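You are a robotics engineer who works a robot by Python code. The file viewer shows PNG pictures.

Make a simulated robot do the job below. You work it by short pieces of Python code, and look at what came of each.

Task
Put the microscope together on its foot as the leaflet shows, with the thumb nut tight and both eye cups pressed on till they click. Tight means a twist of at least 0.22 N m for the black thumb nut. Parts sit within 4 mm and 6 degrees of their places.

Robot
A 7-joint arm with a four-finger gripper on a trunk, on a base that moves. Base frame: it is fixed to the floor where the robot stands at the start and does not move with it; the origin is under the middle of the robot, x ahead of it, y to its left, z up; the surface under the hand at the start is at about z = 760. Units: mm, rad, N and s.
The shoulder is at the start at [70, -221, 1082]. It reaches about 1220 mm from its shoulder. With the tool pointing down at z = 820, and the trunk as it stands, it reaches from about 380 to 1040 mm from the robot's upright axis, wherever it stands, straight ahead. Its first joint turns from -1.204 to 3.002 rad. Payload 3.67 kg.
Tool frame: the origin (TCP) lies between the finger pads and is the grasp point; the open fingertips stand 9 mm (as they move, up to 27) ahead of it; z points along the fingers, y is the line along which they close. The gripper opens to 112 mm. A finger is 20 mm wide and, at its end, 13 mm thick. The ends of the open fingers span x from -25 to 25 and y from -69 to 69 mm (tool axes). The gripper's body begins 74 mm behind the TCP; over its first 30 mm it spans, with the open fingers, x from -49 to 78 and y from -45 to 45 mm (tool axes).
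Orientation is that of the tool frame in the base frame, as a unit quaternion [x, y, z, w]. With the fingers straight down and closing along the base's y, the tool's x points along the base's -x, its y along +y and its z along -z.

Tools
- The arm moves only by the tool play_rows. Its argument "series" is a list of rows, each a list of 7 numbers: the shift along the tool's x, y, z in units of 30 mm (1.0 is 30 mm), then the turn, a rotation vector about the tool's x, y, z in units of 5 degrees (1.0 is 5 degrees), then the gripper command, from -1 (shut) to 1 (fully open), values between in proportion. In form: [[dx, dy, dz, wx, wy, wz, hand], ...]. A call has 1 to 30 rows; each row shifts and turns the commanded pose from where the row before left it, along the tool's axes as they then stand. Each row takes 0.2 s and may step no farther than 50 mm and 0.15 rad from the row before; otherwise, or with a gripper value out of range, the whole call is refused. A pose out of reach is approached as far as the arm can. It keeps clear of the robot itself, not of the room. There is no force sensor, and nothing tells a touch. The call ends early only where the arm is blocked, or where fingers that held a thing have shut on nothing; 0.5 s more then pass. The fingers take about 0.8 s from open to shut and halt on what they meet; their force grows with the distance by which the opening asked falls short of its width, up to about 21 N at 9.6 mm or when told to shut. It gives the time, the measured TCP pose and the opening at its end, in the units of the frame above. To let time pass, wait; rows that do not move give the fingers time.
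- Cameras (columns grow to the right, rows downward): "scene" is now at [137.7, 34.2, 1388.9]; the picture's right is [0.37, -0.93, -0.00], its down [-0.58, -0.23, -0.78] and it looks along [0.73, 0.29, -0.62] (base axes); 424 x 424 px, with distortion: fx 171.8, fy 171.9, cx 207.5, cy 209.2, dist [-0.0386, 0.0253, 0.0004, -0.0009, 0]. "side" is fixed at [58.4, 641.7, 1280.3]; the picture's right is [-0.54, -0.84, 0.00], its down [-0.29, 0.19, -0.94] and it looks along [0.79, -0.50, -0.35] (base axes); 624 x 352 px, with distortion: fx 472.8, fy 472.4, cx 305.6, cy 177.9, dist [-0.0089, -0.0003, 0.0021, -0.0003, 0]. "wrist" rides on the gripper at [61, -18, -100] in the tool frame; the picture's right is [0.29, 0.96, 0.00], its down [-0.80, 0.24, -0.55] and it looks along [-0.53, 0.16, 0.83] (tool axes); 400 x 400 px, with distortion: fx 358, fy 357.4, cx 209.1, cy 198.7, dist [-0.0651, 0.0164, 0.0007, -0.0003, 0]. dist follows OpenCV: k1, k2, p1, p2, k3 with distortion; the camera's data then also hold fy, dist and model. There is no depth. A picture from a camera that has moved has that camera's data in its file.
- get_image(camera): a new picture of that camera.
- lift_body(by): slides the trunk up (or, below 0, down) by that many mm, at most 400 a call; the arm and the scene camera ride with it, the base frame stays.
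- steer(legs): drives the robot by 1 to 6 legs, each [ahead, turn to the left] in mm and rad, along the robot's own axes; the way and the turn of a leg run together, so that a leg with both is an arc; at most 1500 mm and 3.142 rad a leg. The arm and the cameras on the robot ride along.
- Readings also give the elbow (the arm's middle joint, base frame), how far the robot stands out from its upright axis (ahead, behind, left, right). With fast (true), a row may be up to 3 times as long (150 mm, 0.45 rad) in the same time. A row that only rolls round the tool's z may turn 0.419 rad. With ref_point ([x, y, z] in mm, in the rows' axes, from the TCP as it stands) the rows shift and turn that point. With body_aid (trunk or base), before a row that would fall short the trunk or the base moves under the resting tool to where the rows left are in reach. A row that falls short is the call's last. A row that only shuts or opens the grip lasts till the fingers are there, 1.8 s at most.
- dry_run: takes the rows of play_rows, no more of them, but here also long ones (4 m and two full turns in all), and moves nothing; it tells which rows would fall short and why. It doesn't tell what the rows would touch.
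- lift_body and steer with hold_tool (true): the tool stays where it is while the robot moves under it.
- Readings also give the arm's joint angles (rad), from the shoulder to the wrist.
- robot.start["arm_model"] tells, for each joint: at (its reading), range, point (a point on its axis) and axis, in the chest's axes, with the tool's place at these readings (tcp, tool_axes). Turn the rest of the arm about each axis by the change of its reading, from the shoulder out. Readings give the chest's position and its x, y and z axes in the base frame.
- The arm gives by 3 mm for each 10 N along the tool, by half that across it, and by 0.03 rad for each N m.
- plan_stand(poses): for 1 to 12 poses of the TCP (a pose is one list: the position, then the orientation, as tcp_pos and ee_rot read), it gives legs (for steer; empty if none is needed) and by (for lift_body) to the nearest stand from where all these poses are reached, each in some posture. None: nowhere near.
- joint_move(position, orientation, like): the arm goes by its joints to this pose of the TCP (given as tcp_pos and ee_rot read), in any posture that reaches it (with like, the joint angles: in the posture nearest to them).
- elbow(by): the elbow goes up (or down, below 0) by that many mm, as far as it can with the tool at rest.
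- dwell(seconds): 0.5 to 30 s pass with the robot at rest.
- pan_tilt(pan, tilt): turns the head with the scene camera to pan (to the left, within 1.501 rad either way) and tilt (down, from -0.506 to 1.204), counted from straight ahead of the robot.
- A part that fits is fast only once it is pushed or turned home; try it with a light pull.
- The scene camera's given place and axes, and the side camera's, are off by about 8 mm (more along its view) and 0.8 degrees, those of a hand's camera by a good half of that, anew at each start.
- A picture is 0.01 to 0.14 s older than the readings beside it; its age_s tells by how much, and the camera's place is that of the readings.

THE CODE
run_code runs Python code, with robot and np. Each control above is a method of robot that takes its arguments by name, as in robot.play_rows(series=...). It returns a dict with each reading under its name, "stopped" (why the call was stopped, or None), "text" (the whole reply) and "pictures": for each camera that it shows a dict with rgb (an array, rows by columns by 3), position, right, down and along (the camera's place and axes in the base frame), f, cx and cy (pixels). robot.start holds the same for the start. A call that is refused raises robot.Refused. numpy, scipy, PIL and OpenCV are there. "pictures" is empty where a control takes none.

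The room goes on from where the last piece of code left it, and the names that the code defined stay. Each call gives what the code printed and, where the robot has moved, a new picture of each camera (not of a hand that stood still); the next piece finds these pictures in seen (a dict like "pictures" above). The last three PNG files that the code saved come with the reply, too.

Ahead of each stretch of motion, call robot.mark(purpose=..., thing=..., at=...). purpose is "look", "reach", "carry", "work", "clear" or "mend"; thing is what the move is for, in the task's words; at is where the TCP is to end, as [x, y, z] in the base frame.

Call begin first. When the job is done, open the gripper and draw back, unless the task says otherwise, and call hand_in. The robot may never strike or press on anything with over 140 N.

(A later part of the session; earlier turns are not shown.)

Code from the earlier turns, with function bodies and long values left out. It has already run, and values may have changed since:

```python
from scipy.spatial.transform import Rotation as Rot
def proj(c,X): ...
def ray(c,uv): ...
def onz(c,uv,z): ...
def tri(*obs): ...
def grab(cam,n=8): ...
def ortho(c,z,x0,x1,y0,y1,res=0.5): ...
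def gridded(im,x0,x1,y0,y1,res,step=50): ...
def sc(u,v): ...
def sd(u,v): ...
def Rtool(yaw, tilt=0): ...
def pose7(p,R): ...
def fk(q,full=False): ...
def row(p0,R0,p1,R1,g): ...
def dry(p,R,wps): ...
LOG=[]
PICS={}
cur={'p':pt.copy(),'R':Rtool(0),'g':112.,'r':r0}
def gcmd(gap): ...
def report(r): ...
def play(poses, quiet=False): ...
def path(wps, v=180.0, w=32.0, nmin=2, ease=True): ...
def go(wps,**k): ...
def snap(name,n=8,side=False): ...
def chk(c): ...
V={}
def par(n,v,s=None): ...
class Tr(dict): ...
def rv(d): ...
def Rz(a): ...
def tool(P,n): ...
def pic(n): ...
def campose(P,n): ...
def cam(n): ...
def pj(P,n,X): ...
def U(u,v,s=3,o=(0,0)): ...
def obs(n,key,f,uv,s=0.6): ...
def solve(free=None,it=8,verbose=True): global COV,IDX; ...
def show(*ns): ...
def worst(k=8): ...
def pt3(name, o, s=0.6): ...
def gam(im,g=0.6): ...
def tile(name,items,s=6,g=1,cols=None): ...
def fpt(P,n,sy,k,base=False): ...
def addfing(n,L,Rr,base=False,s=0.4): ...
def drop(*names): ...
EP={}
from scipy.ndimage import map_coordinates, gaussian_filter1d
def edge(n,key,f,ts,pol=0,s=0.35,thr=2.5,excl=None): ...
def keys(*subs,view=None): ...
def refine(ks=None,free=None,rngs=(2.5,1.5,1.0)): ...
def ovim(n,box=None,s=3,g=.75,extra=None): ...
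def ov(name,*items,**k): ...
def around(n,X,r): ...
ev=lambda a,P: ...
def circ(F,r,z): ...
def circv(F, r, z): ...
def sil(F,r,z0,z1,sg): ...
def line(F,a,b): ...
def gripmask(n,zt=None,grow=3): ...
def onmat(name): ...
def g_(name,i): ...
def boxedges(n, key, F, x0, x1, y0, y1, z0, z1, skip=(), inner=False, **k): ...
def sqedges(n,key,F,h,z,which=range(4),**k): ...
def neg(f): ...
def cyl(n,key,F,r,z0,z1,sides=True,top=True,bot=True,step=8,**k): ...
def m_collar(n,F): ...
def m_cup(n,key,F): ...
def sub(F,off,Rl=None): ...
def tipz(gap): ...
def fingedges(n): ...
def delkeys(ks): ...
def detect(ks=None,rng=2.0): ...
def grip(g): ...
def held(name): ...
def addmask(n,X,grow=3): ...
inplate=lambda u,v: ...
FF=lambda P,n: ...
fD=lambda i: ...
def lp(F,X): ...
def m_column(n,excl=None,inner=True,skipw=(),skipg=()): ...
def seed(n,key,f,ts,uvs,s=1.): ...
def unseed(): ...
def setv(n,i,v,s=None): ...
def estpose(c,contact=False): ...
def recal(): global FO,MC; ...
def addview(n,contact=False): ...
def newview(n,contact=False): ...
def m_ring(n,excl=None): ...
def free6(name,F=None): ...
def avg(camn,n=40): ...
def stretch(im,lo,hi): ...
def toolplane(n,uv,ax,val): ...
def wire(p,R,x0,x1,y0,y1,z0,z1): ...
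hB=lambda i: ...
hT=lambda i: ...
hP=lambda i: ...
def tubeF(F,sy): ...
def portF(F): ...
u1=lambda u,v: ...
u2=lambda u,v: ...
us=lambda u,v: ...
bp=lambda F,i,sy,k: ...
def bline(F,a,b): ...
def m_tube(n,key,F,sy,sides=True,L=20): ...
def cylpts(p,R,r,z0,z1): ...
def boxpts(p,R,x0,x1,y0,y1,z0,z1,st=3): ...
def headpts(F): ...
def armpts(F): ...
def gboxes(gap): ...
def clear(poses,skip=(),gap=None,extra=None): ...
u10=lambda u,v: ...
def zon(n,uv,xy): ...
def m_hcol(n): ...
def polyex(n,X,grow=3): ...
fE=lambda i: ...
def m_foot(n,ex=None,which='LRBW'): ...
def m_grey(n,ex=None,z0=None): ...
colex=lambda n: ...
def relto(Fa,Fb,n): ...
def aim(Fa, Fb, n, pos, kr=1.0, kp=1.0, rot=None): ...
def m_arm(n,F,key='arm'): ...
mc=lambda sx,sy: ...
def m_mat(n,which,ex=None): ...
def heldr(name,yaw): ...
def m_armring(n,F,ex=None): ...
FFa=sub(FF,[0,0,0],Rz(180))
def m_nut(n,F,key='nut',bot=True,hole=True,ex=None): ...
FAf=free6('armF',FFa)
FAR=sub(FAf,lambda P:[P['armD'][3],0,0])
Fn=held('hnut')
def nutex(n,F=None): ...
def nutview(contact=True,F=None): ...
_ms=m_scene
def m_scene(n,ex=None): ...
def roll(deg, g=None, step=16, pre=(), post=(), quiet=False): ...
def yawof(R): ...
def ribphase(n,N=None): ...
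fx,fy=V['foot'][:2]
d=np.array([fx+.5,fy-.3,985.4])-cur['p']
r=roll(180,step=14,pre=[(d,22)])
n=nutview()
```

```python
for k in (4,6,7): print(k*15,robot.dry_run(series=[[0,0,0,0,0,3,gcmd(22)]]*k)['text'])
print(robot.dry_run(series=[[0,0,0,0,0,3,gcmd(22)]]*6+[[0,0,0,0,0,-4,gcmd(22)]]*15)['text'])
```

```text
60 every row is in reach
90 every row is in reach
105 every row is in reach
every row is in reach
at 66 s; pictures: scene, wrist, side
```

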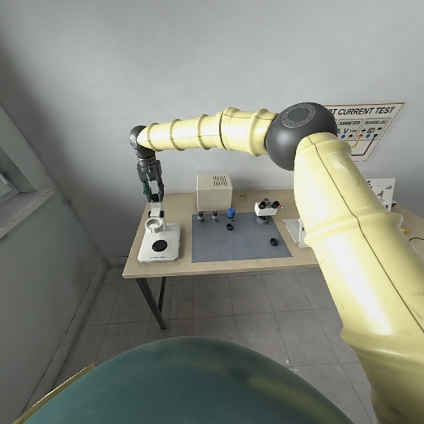

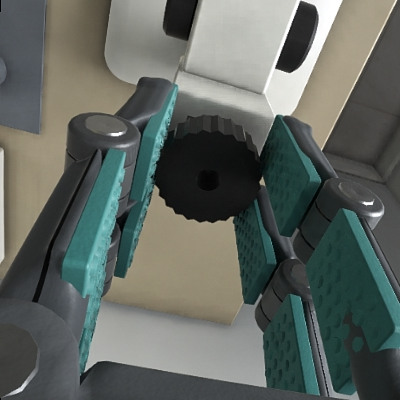

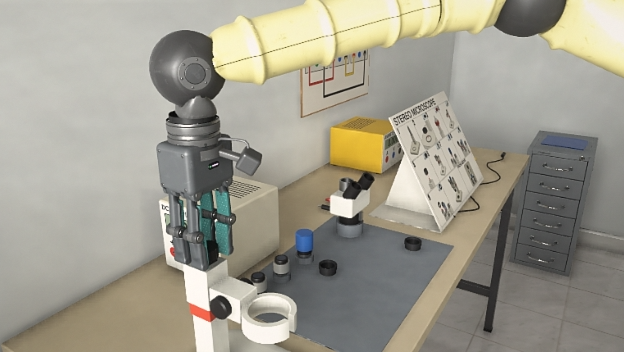

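```python
Z=np.zeros(3);dz=lambda a:np.array([0,0,float(a)])
r=roll(90,step=14,post=[(dz(1.5),22)])
n=nutview();print(ribphase(n,24),yawof(cur['R']))
r=roll(-295,g=47,step=22,pre=[(Z,47)])
n=nutview(False);print(ribphase(n,24),yawof(cur['R']))
```

```text
t 67.9 tcp [605.9, 455.2, 988.1] err [-1.32  0.09  1.2 ] rot err deg [ 0.01  0.14 -0.01] gap 36.6 stop None q [2.047, -0.358, 1.283, 1.175, -0.972, -1.36, 2.536]
rms 0.41 n 110 it 3
w37 nut [ -0.43   0.13 957.61] in hand [-0.56  0.03 30.46 -0.21 -0.24 -0.  ] err [-0.37  0.85  1.16] [-0.01 -0.03  0.05]
[(np.float64(6.44), np.float64(0.108)), (np.float64(6.87), np.float64(0.068))] -64.98012775361553
t 71.8 tcp [606.6, 456.1, 987.8] err [-0.62  0.99  0.9 ] rot err deg [-0.1   0.15  0.29] gap 46.4 stop None q [1.752, -0.326, 1.63, 1.176, -1.41, -1.639, -2.505]
rms 0.579 n 163 it 3
w38 nut [  0.57   0.42 957.43] in hand [-0.49  0.44 29.9   0.22 -0.43  0.  ] err [-0.82  0.36  0.42] [-0.11  0.13  0.14]
[(np.float64(-3.75), np.float64(0.151)), (np.float64(-2.31), np.float64(0.06))] -129.9801442035698
at 72 s; pictures: scene, wrist, side, a.png
```

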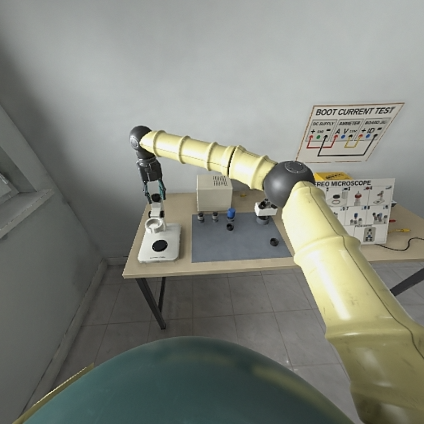

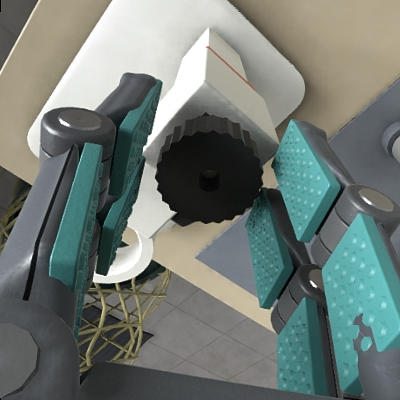

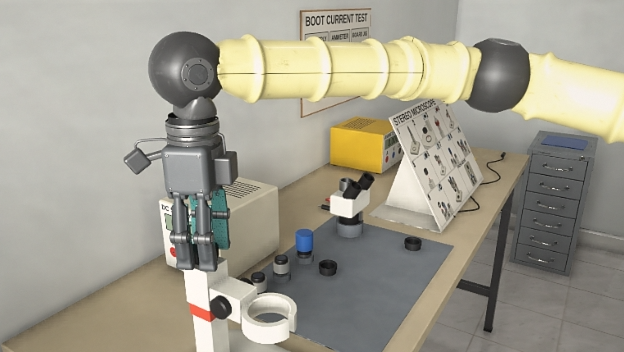

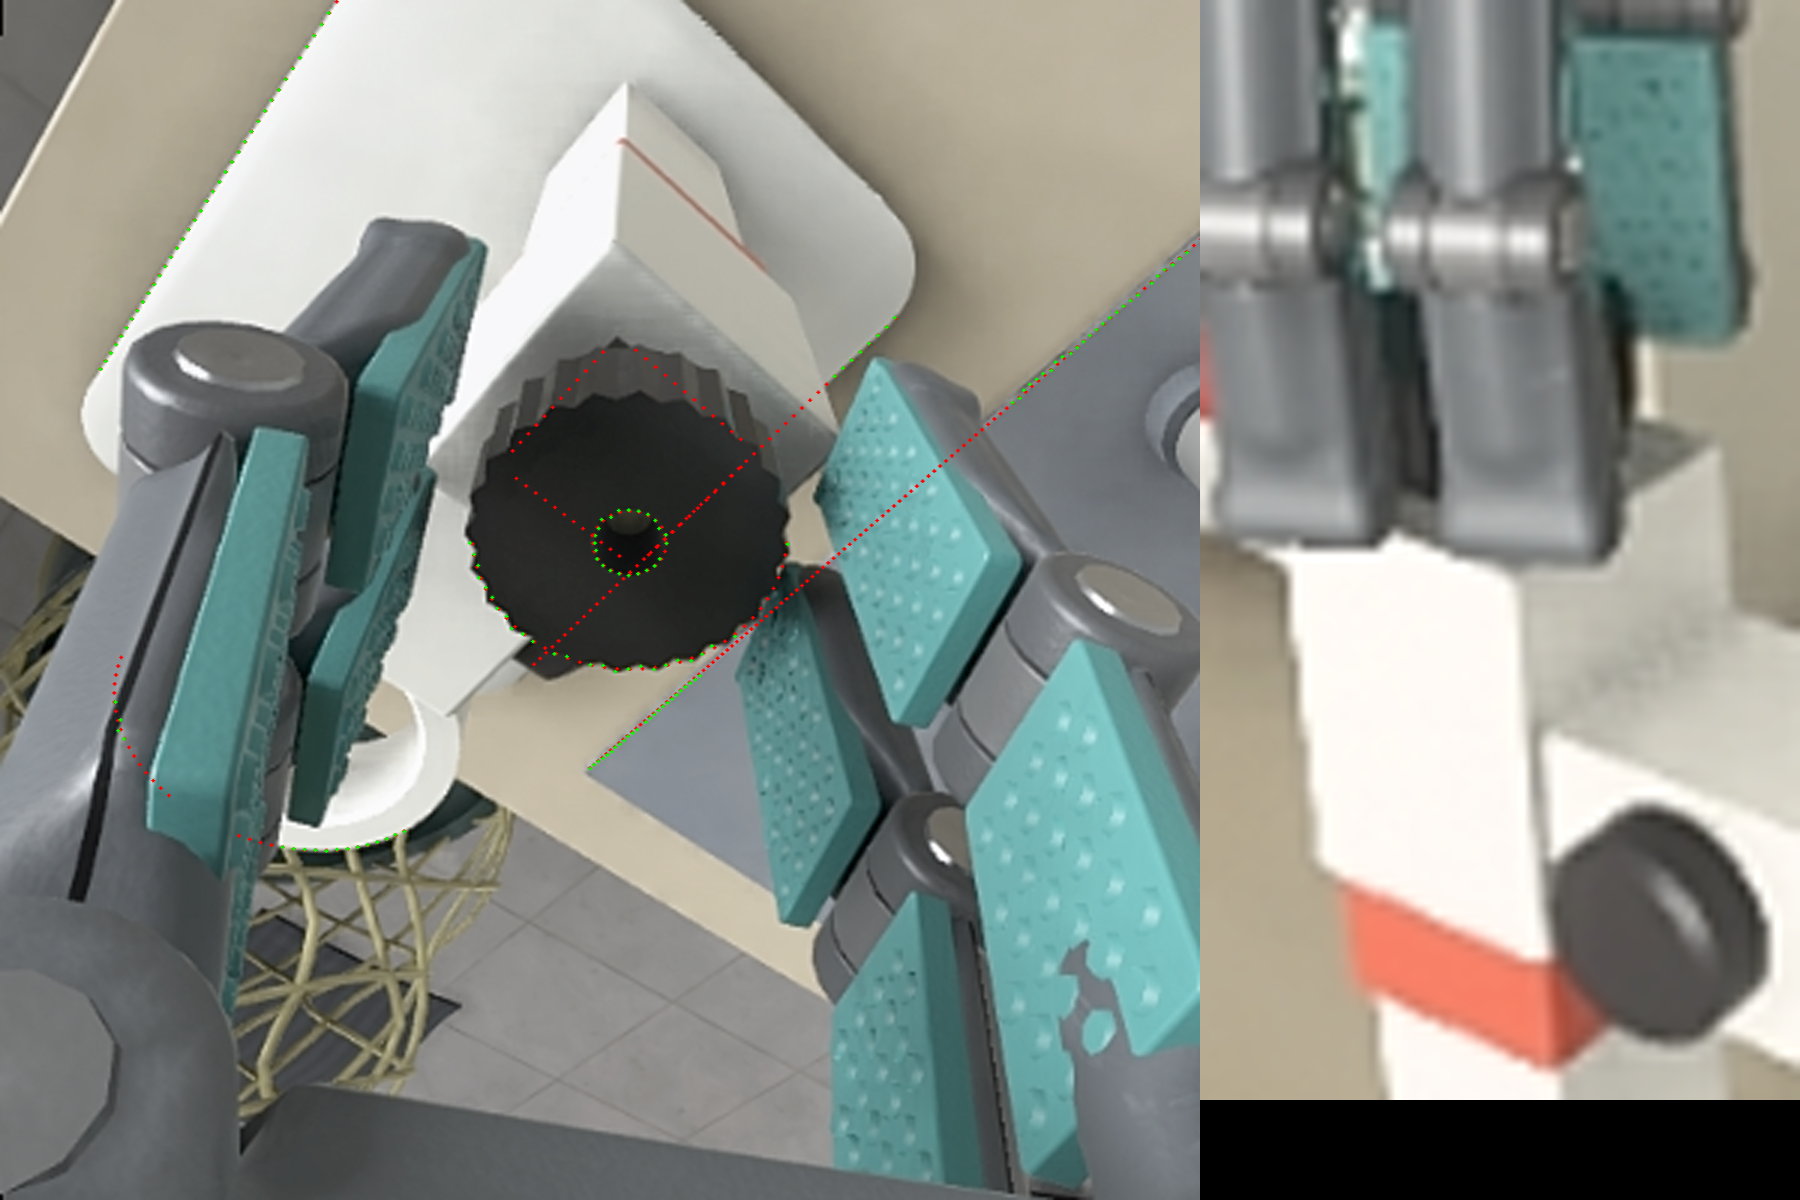

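```python
G=30
def stroke():
    roll(300,g=G,step=17,pre=[(Z,G),(dz(-.6),G)])
    n=nutview();print(ribphase(n,24),yawof(cur['R']));return n
def back(a=300):
    roll(-a,g=47,step=22,pre=[(Z,47)],post=[(dz(-.4),47)])
    n=nutview(False);print(ribphase(n,24),yawof(cur['R']));return n
n=stroke()
z=relto(held('hn'+n),FFa,n)[0][2]
if 955.8<z<957:
    back();n=stroke()
```

```text
t 76.7 tcp [606.3, 454.8, 985.6] err [-0.92 -0.31 -0.7 ] rot err deg [-0.09 -0.21 -0.32] gap 35.8 stop None q [2.042, -0.356, 1.286, 1.18, -0.983, -1.36, 2.635]
rms 0.581 n 113 it 3
w39 nut [ -0.69   0.59 956.23] in hand [-0.69  0.08 29.74 -0.06 -0.67  0.  ] err [-0.08  0.68 -0.33] [-0.04 -0.24 -0.31]
[(np.float64(-1.11), np.float64(0.089)), (np.float64(-1.24), np.float64(0.064))] -69.98012583332422
t 80.7 tcp [607.2, 455.8, 986.9] err [-0.02  0.69  1.  ] rot err deg [ 0.11  0.24 -0.07] gap 46.7 stop None q [1.749, -0.328, 1.634, 1.171, -1.414, -1.641, -2.501]
rms 0.533 n 169 it 3
w40 nut [  0.18   0.06 957.48] in hand [-0.71  0.26 29.56  0.17 -0.37  0.  ] err [-0.26  0.84  1.14] [ 0.    0.28 -0.12]
[(np.float64(-2.57), np.float64(0.142)), (np.float64(-1.28), np.float64(0.054))] -129.98014420356975
t 85.9 tcp [606.5, 455.5, 985.9] err [-0.72  0.39  0.6 ] rot err deg [-0.17  0.27 -0.07] gap 35.8 stop None q [2.033, -0.356, 1.293, 1.176, -0.988, -1.367, 2.632]
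rms 0.57 n 110 it 2
w41 nut [ -0.1    0.03 955.32] in hand [-0.79  0.01 30.02 -0.12 -0.37 -0.  ] err [-0.63  1.09  0.05] [-0.11  0.13 -0.07]
[(np.float64(-0.25), np.float64(0.098)), (np.float64(-0.09), np.float64(0.065))] -69.9801258333242
at 86 s; pictures: scene, wrist, side, a.png
```

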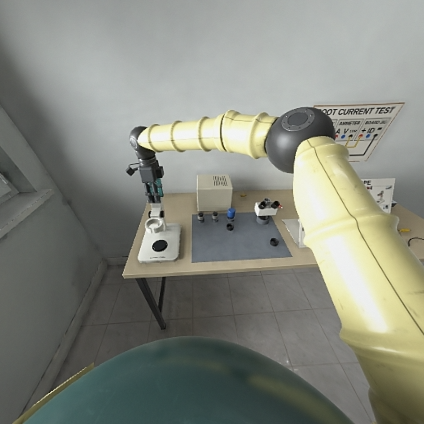

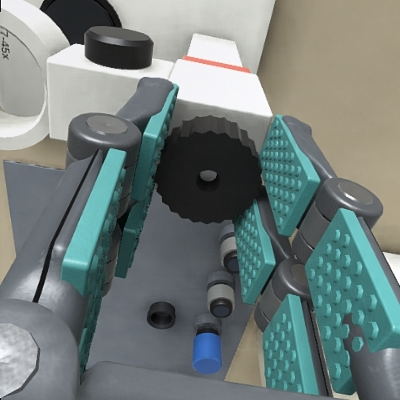

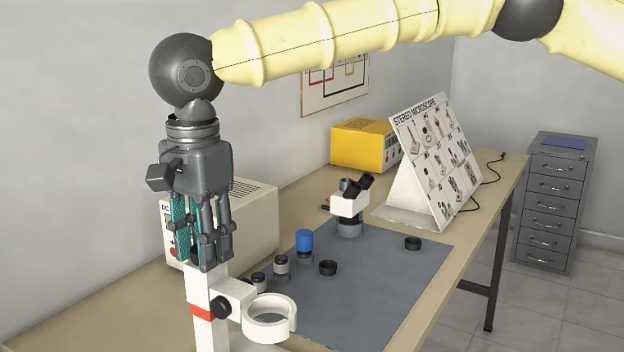

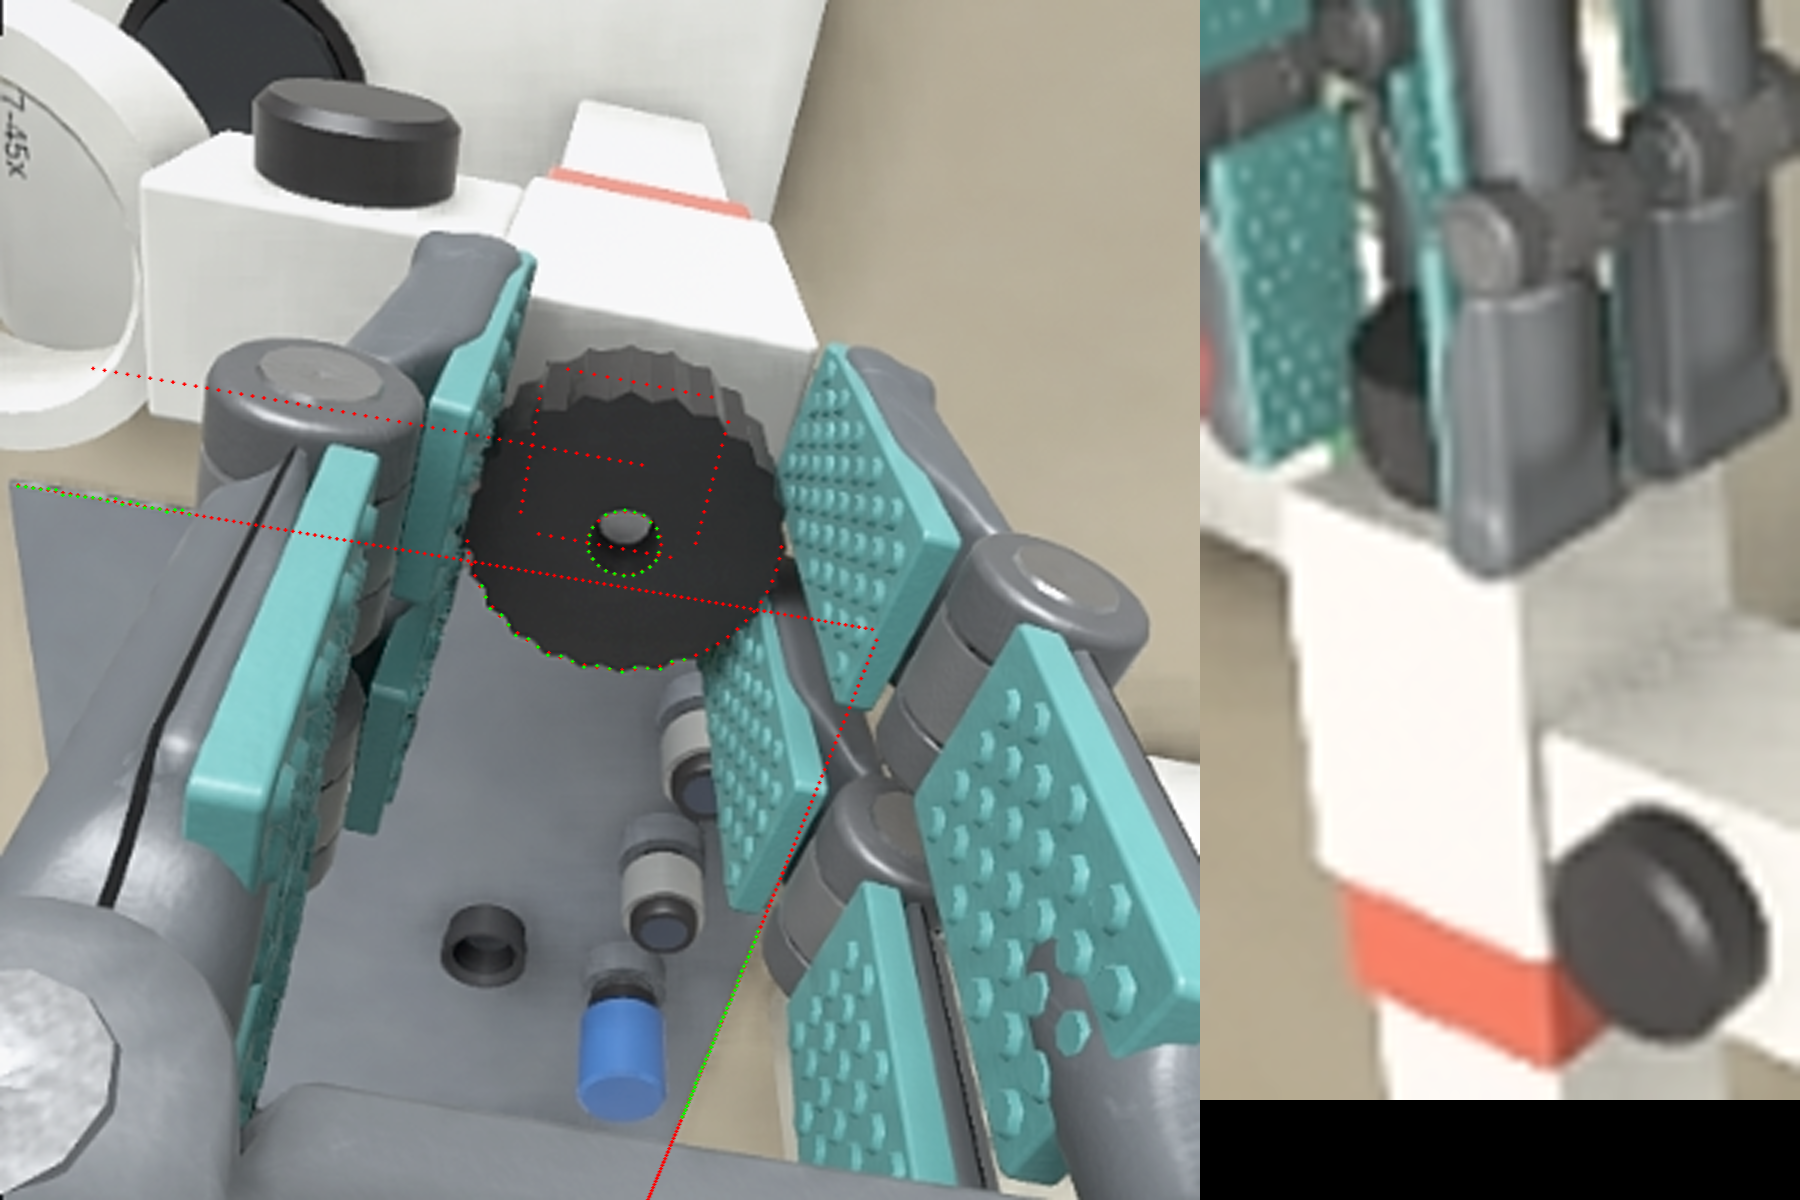

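```python
def studdepth(n):
    F=held('hn'+n);par('sd',4.,5);V['sd'][0]=relto(F,FFa,n)[0][2]+V['nutD'][1]-V['footD'][10]
    edge(n,'sdep',circv(F,g_('studD',0),lambda P:P['nutD'][1]-P['sd'][0]),np.arange(130,231,8),thr=1)
    for rg in (2.5,1.2): detect([(n,'sdep')],rg);solve(['sd'],verbose=False)
    v=V['sd'][0];drop('sd');delkeys([(n,'sdep')]);return round(v,2)
print([(k,studdepth(k)) for k in ['w35','w37','w38','w39','w40','w41']])
n=back();print(studdepth(n));n=stroke();print(studdepth(n))
```

```text
[('w35', np.float64(8.3)), ('w37', np.float64(7.34)), ('w38', np.float64(7.35)), ('w39', np.float64(6.31)), ('w40', np.float64(6.26)), ('w41', np.float64(5.21))]
t 89.8 tcp [606.8, 456.3, 987.7] err [-0.42  1.19  2.8 ] rot err deg [ 0.1  -0.01  0.03] gap 47.2 stop None q [1.742, -0.325, 1.646, 1.18, -1.429, -1.648, -2.499]
rms 0.639 n 159 it 3
w42 nut [  0.59   0.57 955.94] in hand [-0.66  0.06 31.85 -0.02  0.83 -0.  ] err [-0.4  0.   2.9] [0.09 0.07 0.1 ]
[(np.float64(-2.65), np.float64(0.092)), (np.float64(0.17), np.float64(0.017))] -129.98014420356975
6.63
t 94.6 tcp [606.0, 454.9, 985.6] err [-1.22 -0.21  1.3 ] rot err deg [ 0.23 -0.15 -0.23] gap 35.5 stop None q [2.032, -0.351, 1.3, 1.182, -0.998, -1.365, 2.639]
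rms 0.653 n 111 it 3
w43 nut [ -0.09  -0.64 955.48] in hand [-0.08 -0.14 30.71  0.08 -0.45  0.  ] err [-0.69  0.87  1.89] [ 0.26 -0.14 -0.16]
[(np.float64(2.53), np.float64(0.086)), (np.float64(2.68), np.float64(0.063))] -69.98012583332417
4.04
at 95 s; pictures: scene, wrist, side, a.png
```

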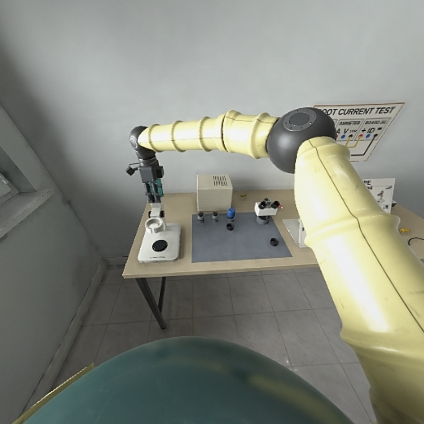

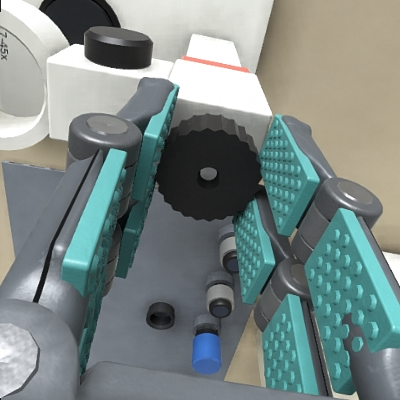

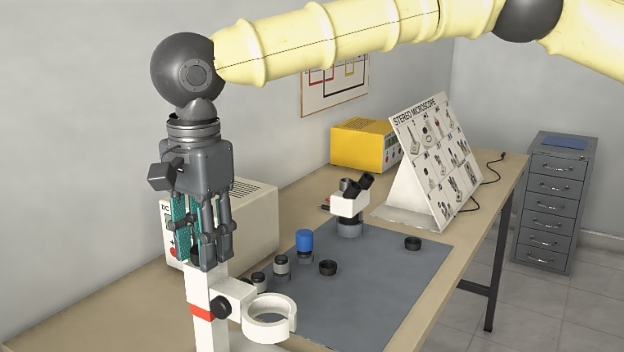

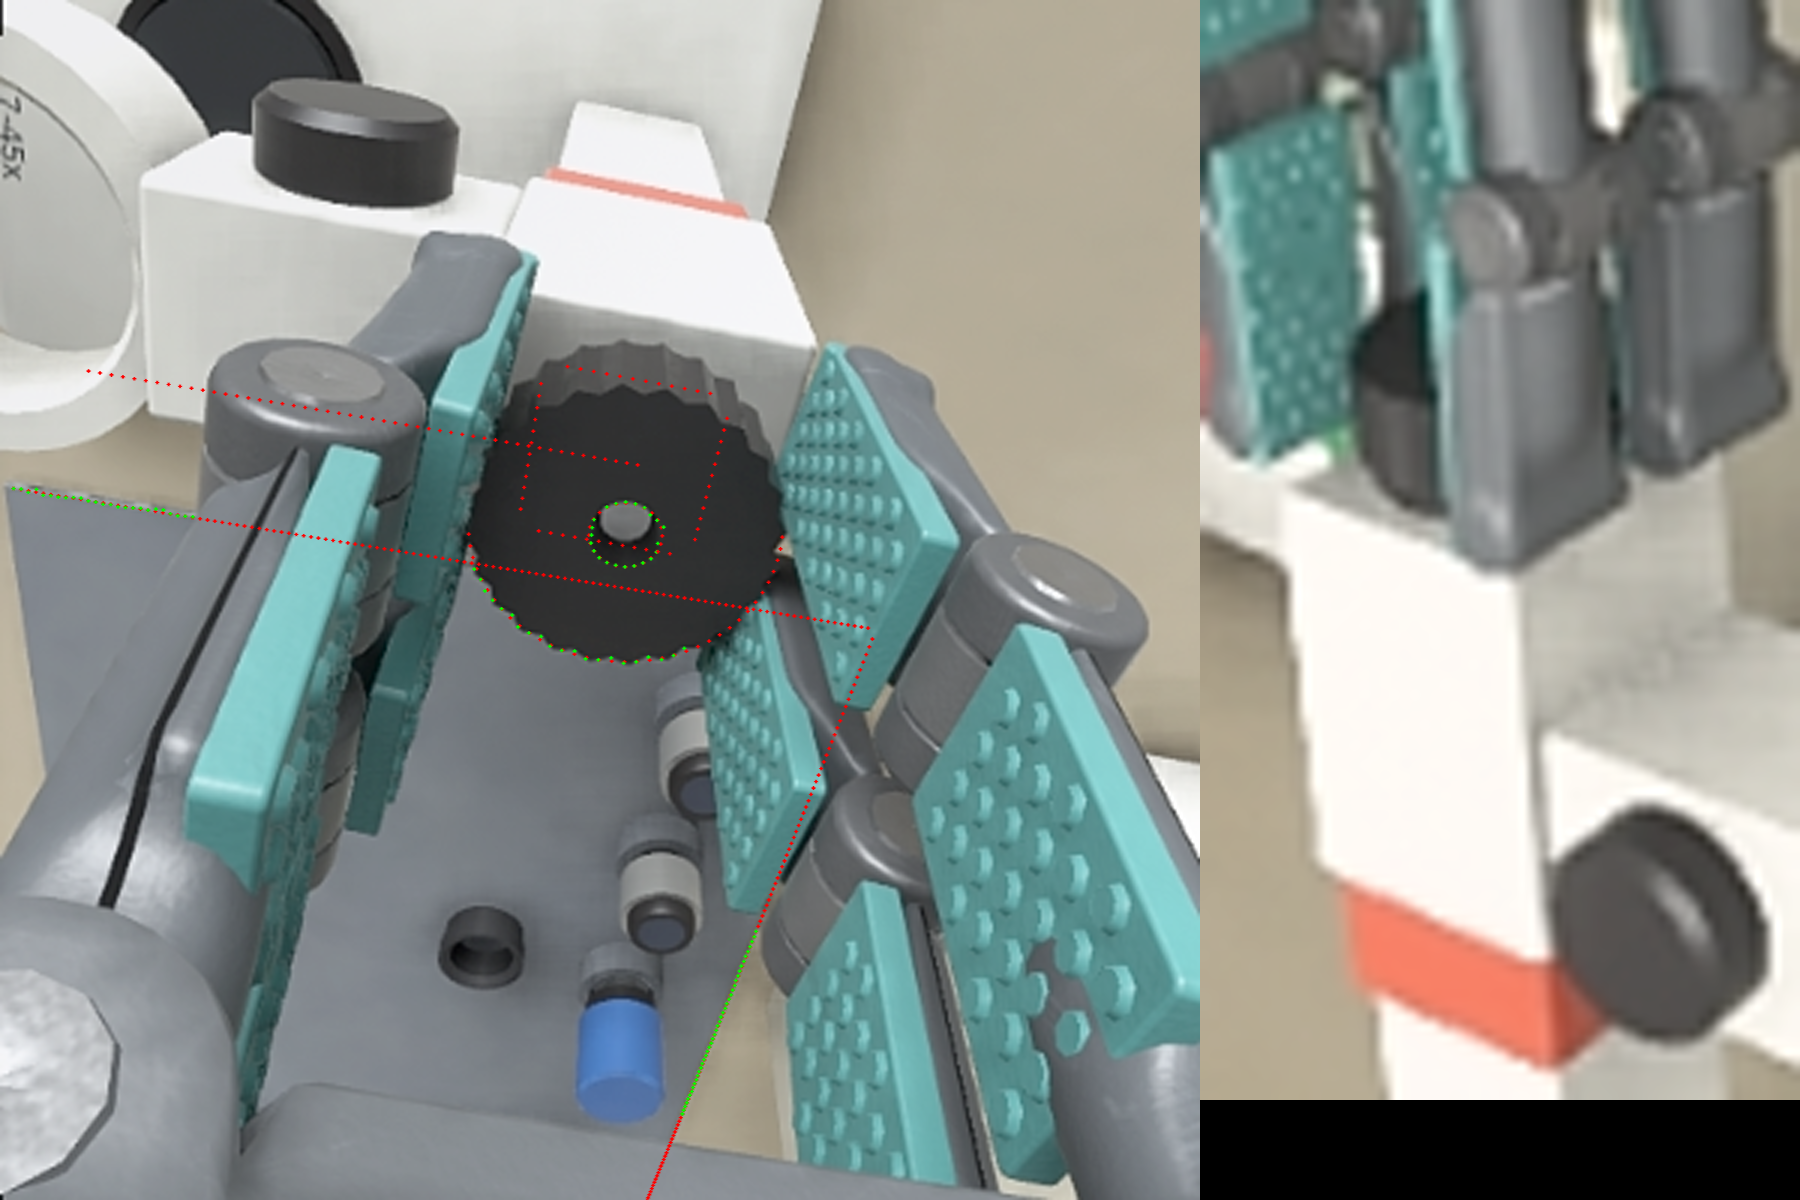

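```python
n=back();print(studdepth(n))
roll(205,g=G,step=17,pre=[(Z,G),(dz(-.5),G)])
n=nutview();print(ribphase(n,24),yawof(cur['R']),studdepth(n))
```

```text
t 98.7 tcp [606.4, 455.6, 986.1] err [-0.82  0.49  2.2 ] rot err deg [ 0.11  0.24 -0.07] gap 46.5 stop None q [1.738, -0.326, 1.644, 1.175, -1.426, -1.646, -2.499]
rms 0.544 n 163 it 3
w44 nut [ -0.12  -0.08 955.81] in hand [-0.13  0.25 30.33  0.14 -0.06  0.  ] err [-0.38  0.56  2.24] [ 0.17  0.34 -0.07]
[(np.float64(1.39), np.float64(0.117)), (np.float64(3.43), np.float64(0.04))] -129.98014420356972
4.03
t 102.5 tcp [606.1, 455.8, 985.5] err [-1.12  0.69  2.1 ] rot err deg [-0.   -0.18 -0.06] gap 35.0 stop None q [1.895, -0.328, 1.459, 1.18, -1.206, -1.491, 1.044]
rms 0.585 n 132 it 3
w45 nut [ -0.16  -0.11 954.75] in hand [-0.17 -0.15 30.48 -0.06 -0.33  0.  ] err [-0.73  0.5   1.83] [-0.   -0.15 -0.15]
[(np.float64(3.66), np.float64(0.156)), (np.float64(5.24), np.float64(0.06))] 25.01984061573831 3.33
at 102 s; pictures: scene, wrist, side, a.png
```

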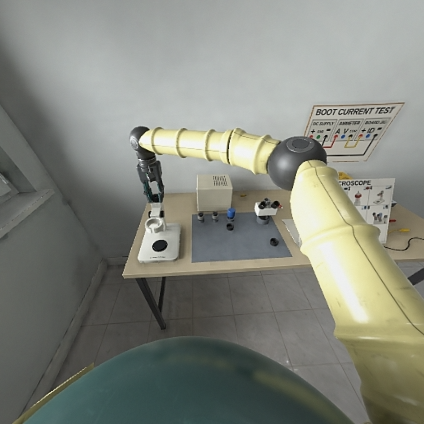

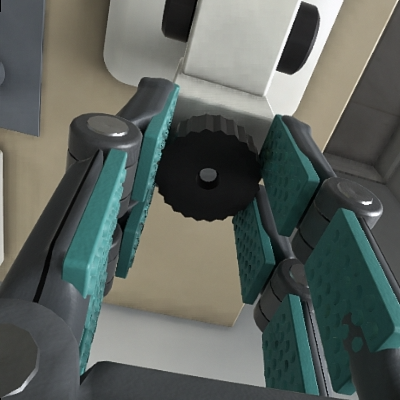

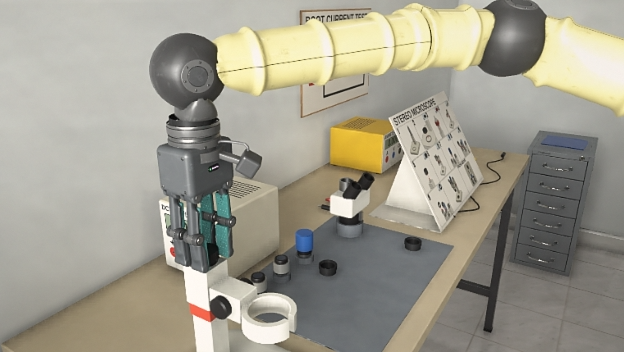

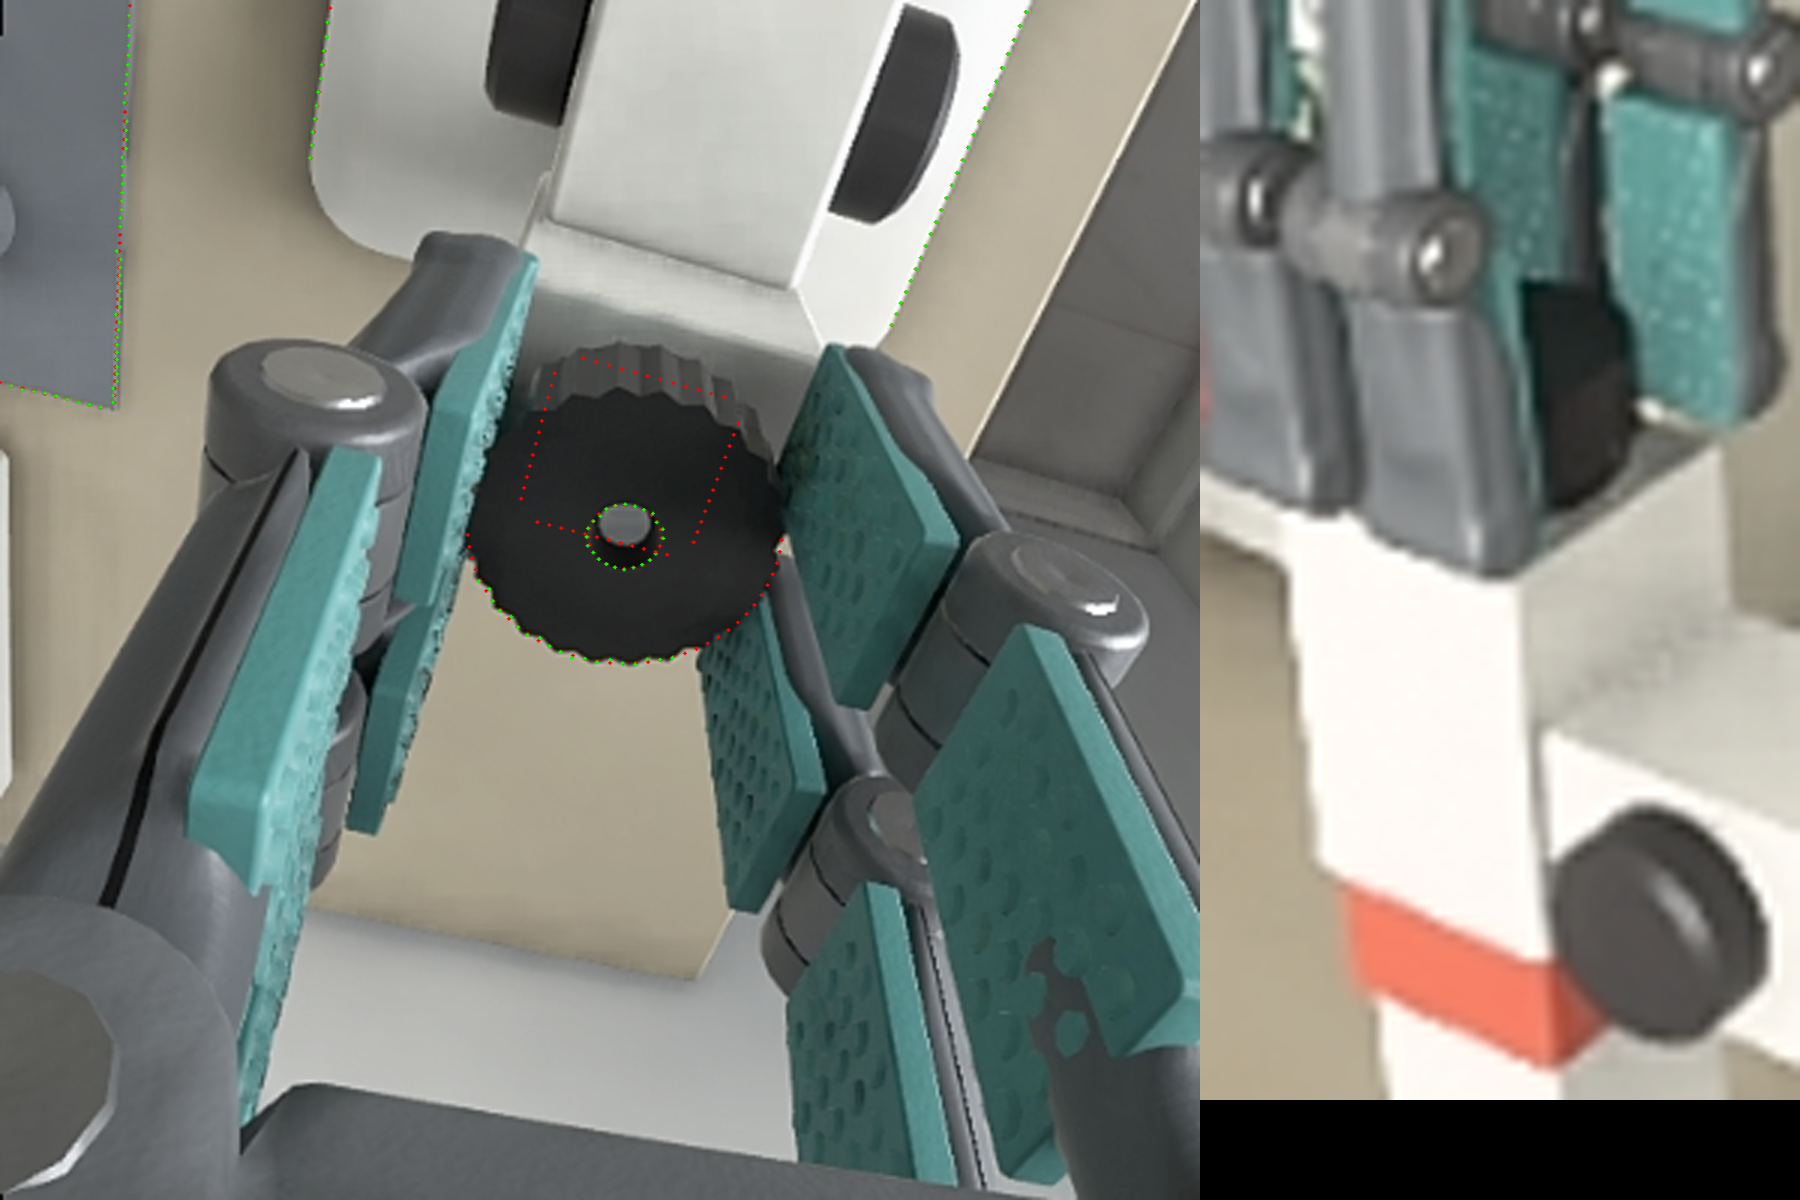

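```python
def footshift(n):
    par('fs',np.zeros(6),[1e-3,1e-3,1e-3,1e-3,.5,5]);m_armring(n+':side',free6('fs',FAf));ks=keys('aR',view=n+':side')
    for rg in (3,1.2): detect(ks,rg);solve(['fs'],verbose=False)
    v=V['fs'][4:].copy();k=sum(len(EP.get(k,[])) for k in ks);delkeys(ks);drop('fs');return v,k
def step(a,g=None,st=10):
    roll(a,g=g or G,step=st);n=nutview();ph=ribphase(n,24);lag=Rot.from_matrix(tool(V,n)[1]@cur['R'].T).as_rotvec(degrees=True)[2]
    print('>>> phase',ph[0][0],ph[1][0],'yaw',round(yawof(cur['R']),1),'depth',studdepth(n),'lag',round(lag,2),'foot',footshift(n));return ph[0][0],lag
print(footshift('w45'))
ph0=3.66
for a in (50,40):
    ph,lag=step(a)
    if abs((ph-ph0+7.5)%15-7.5)>1.5 or lag>.4: break
    ph0=ph
```

```text
(array([-0.07, -0.1 ]), 34)
t 104.0 tcp [606.2, 456.0, 985.4] err [-1.02  0.89  2.  ] rot err deg [-0.05  0.04 -0.31] gap 35.0 stop None q [1.948, -0.337, 1.395, 1.176, -1.122, -1.442, 1.894]
rms 0.657 n 96 it 3
w46 nut [ -0.3   -0.23 954.63] in hand [-0.12 -0.11 30.45 -0.03 -0.45  0.  ] err [-0.38  0.76  1.68] [-0.01  0.06 -0.27]
>>> phase 3.58 4.85 yaw -25.0 depth 3.11 lag -0.27 foot (array([-0.08, -0.09]), 34)
t 105.3 tcp [606.3, 456.0, 985.2] err [-0.92  0.89  1.8 ] rot err deg [-0.05  0.04 -0.11] gap 35.0 stop None q [2.009, -0.351, 1.321, 1.175, -1.026, -1.388, 2.557]
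rms 0.663 n 112 it 3
w47 nut [ -0.48  -0.94 954.23] in hand [-0.27 -0.12 30.68 -0.14 -0.52 -0.  ] err [-0.43  1.64  1.51] [-0.03  0.11 -0.11]
>>> phase 3.96 4.18 yaw -65.0 depth 3.0 lag -0.11 foot (array([-0.26, -0.16]), 34)
at 105 s; pictures: scene, wrist, side, a.png
```

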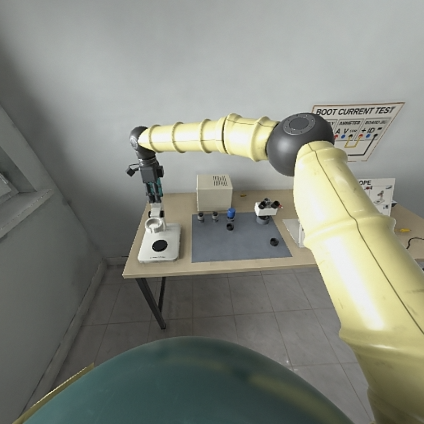

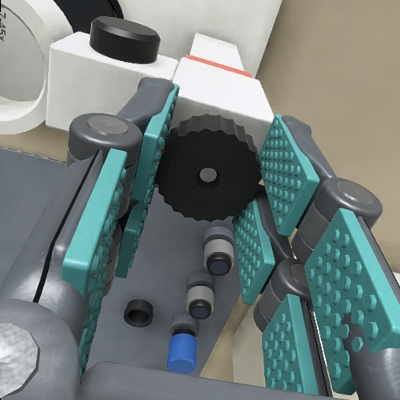

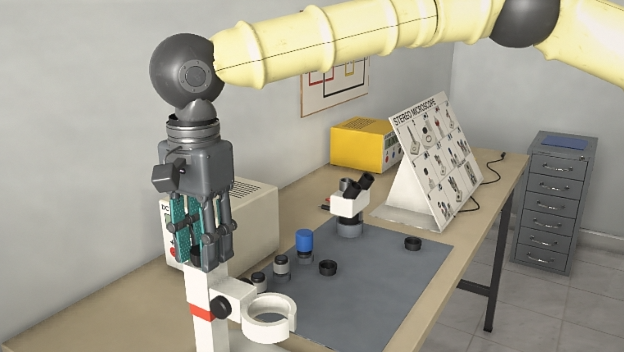

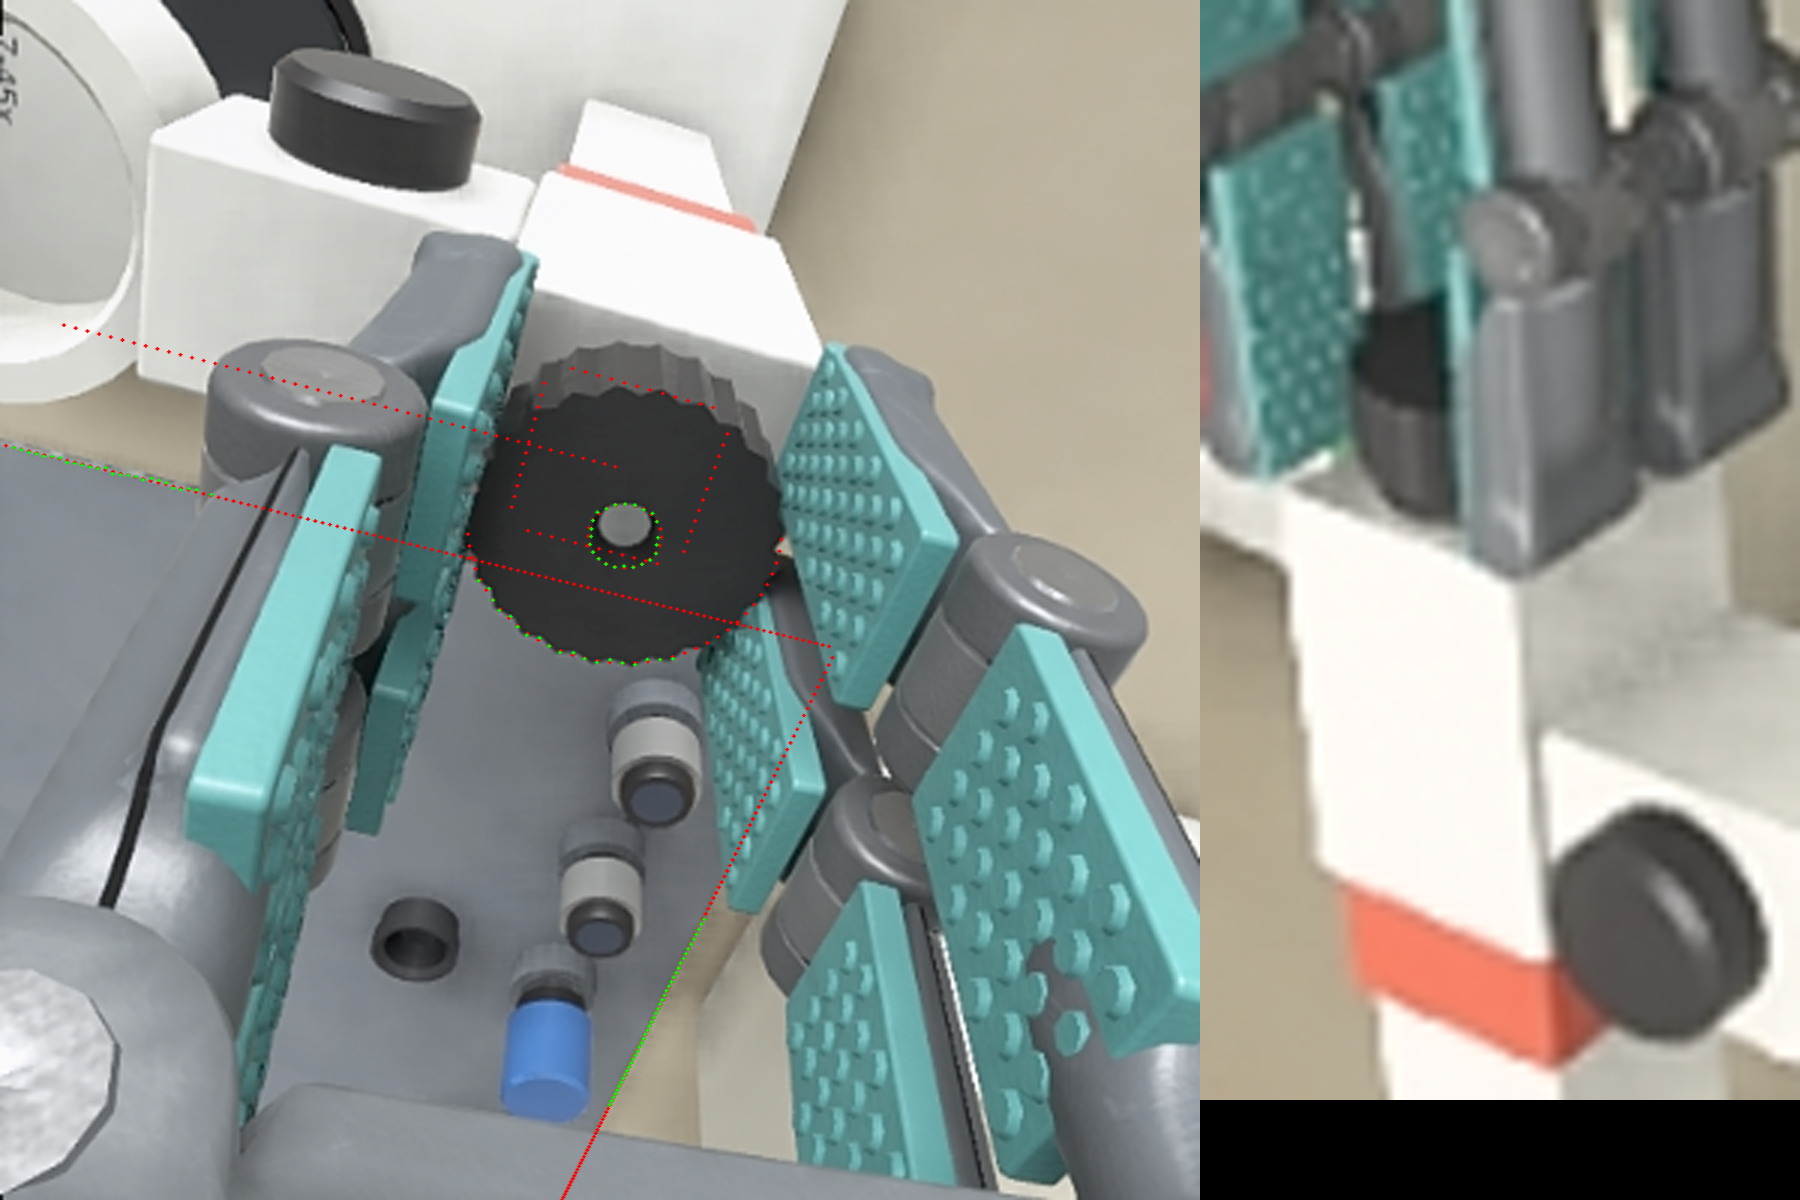

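```python
n=back(270);ph0=ribphase(n,24)[0][0]
roll(50,g=G,step=12,pre=[(Z,G)]);n=nutview();ph=ribphase(n,24)[0][0];lag=Rot.from_matrix(tool(V,n)[1]@cur['R'].T).as_rotvec(degrees=True)[2];print('>>>',ph0,ph,lag,studdepth(n),footshift(n))
if abs((ph-ph0-1.5+7.5)%15-7.5)<2.5 and lag<.4:
    ph0=ph
    for a in (50,40,40,40,40):
        ph,lag=step(a)
        if abs((ph-ph0+7.5)%15-7.5)>1.5 or lag>.35: break
        ph0=ph
```

```text
t 110.0 tcp [606.6, 455.6, 984.3] err [-0.62  0.49  1.3 ] rot err deg [ 0.08 -0.04 -0.31] gap 46.8 stop None q [1.747, -0.326, 1.632, 1.178, -1.419, -1.635, -2.059]
rms 0.56 n 147 it 3
w48 nut [ -0.45   0.17 954.61] in hand [ 0.06  0.19 29.8  -0.02 -0.59  0.  ] err [-0.18  0.42  1.4 ] [ 0.09 -0.   -0.24]
[(np.float64(3.5), np.float64(0.112)), (np.float64(3.25), np.float64(0.045))] -154.98015938426173
t 112.0 tcp [606.3, 455.5, 984.0] err [-0.92  0.39  1.  ] rot err deg [-0.13 -0.29 -0.09] gap 35.6 stop None q [1.775, -0.325, 1.599, 1.182, -1.384, -1.609, -1.192]
rms 0.536 n 94 it 3
w49 nut [  0.34  -0.14 953.13] in hand [-0.21  0.07 30.96 -0.2  -0.46 -0.  ] err [-0.86  0.29  1.09] [-0.13 -0.35 -0.01]
>>> 3.5 5.46 -0.008071588465675517 2.84 (array([-0.5 , -0.21]), 34)
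t 113.6 tcp [606.8, 455.3, 984.4] err [-0.42  0.19  1.4 ] rot err deg [-0.03 -0.12  0.09] gap 35.6 stop None q [1.812, -0.325, 1.557, 1.178, -1.328, -1.573, -0.335]
rms 0.59 n 43 it 3
w50 nut [ -0.24  -0.1  954.  ] in hand [-0.25 -0.14 30.58 -0.1  -0.45  0.  ] err [-0.48  0.2   1.58] [-0.02 -0.12  0.17]
>>> phase -1.68 4.61 yaw 105.0 depth 2.91 lag 0.17 foot (array([-0.5 , -0.22]), 34)
at 114 s; pictures: scene, wrist, side, a.png
```

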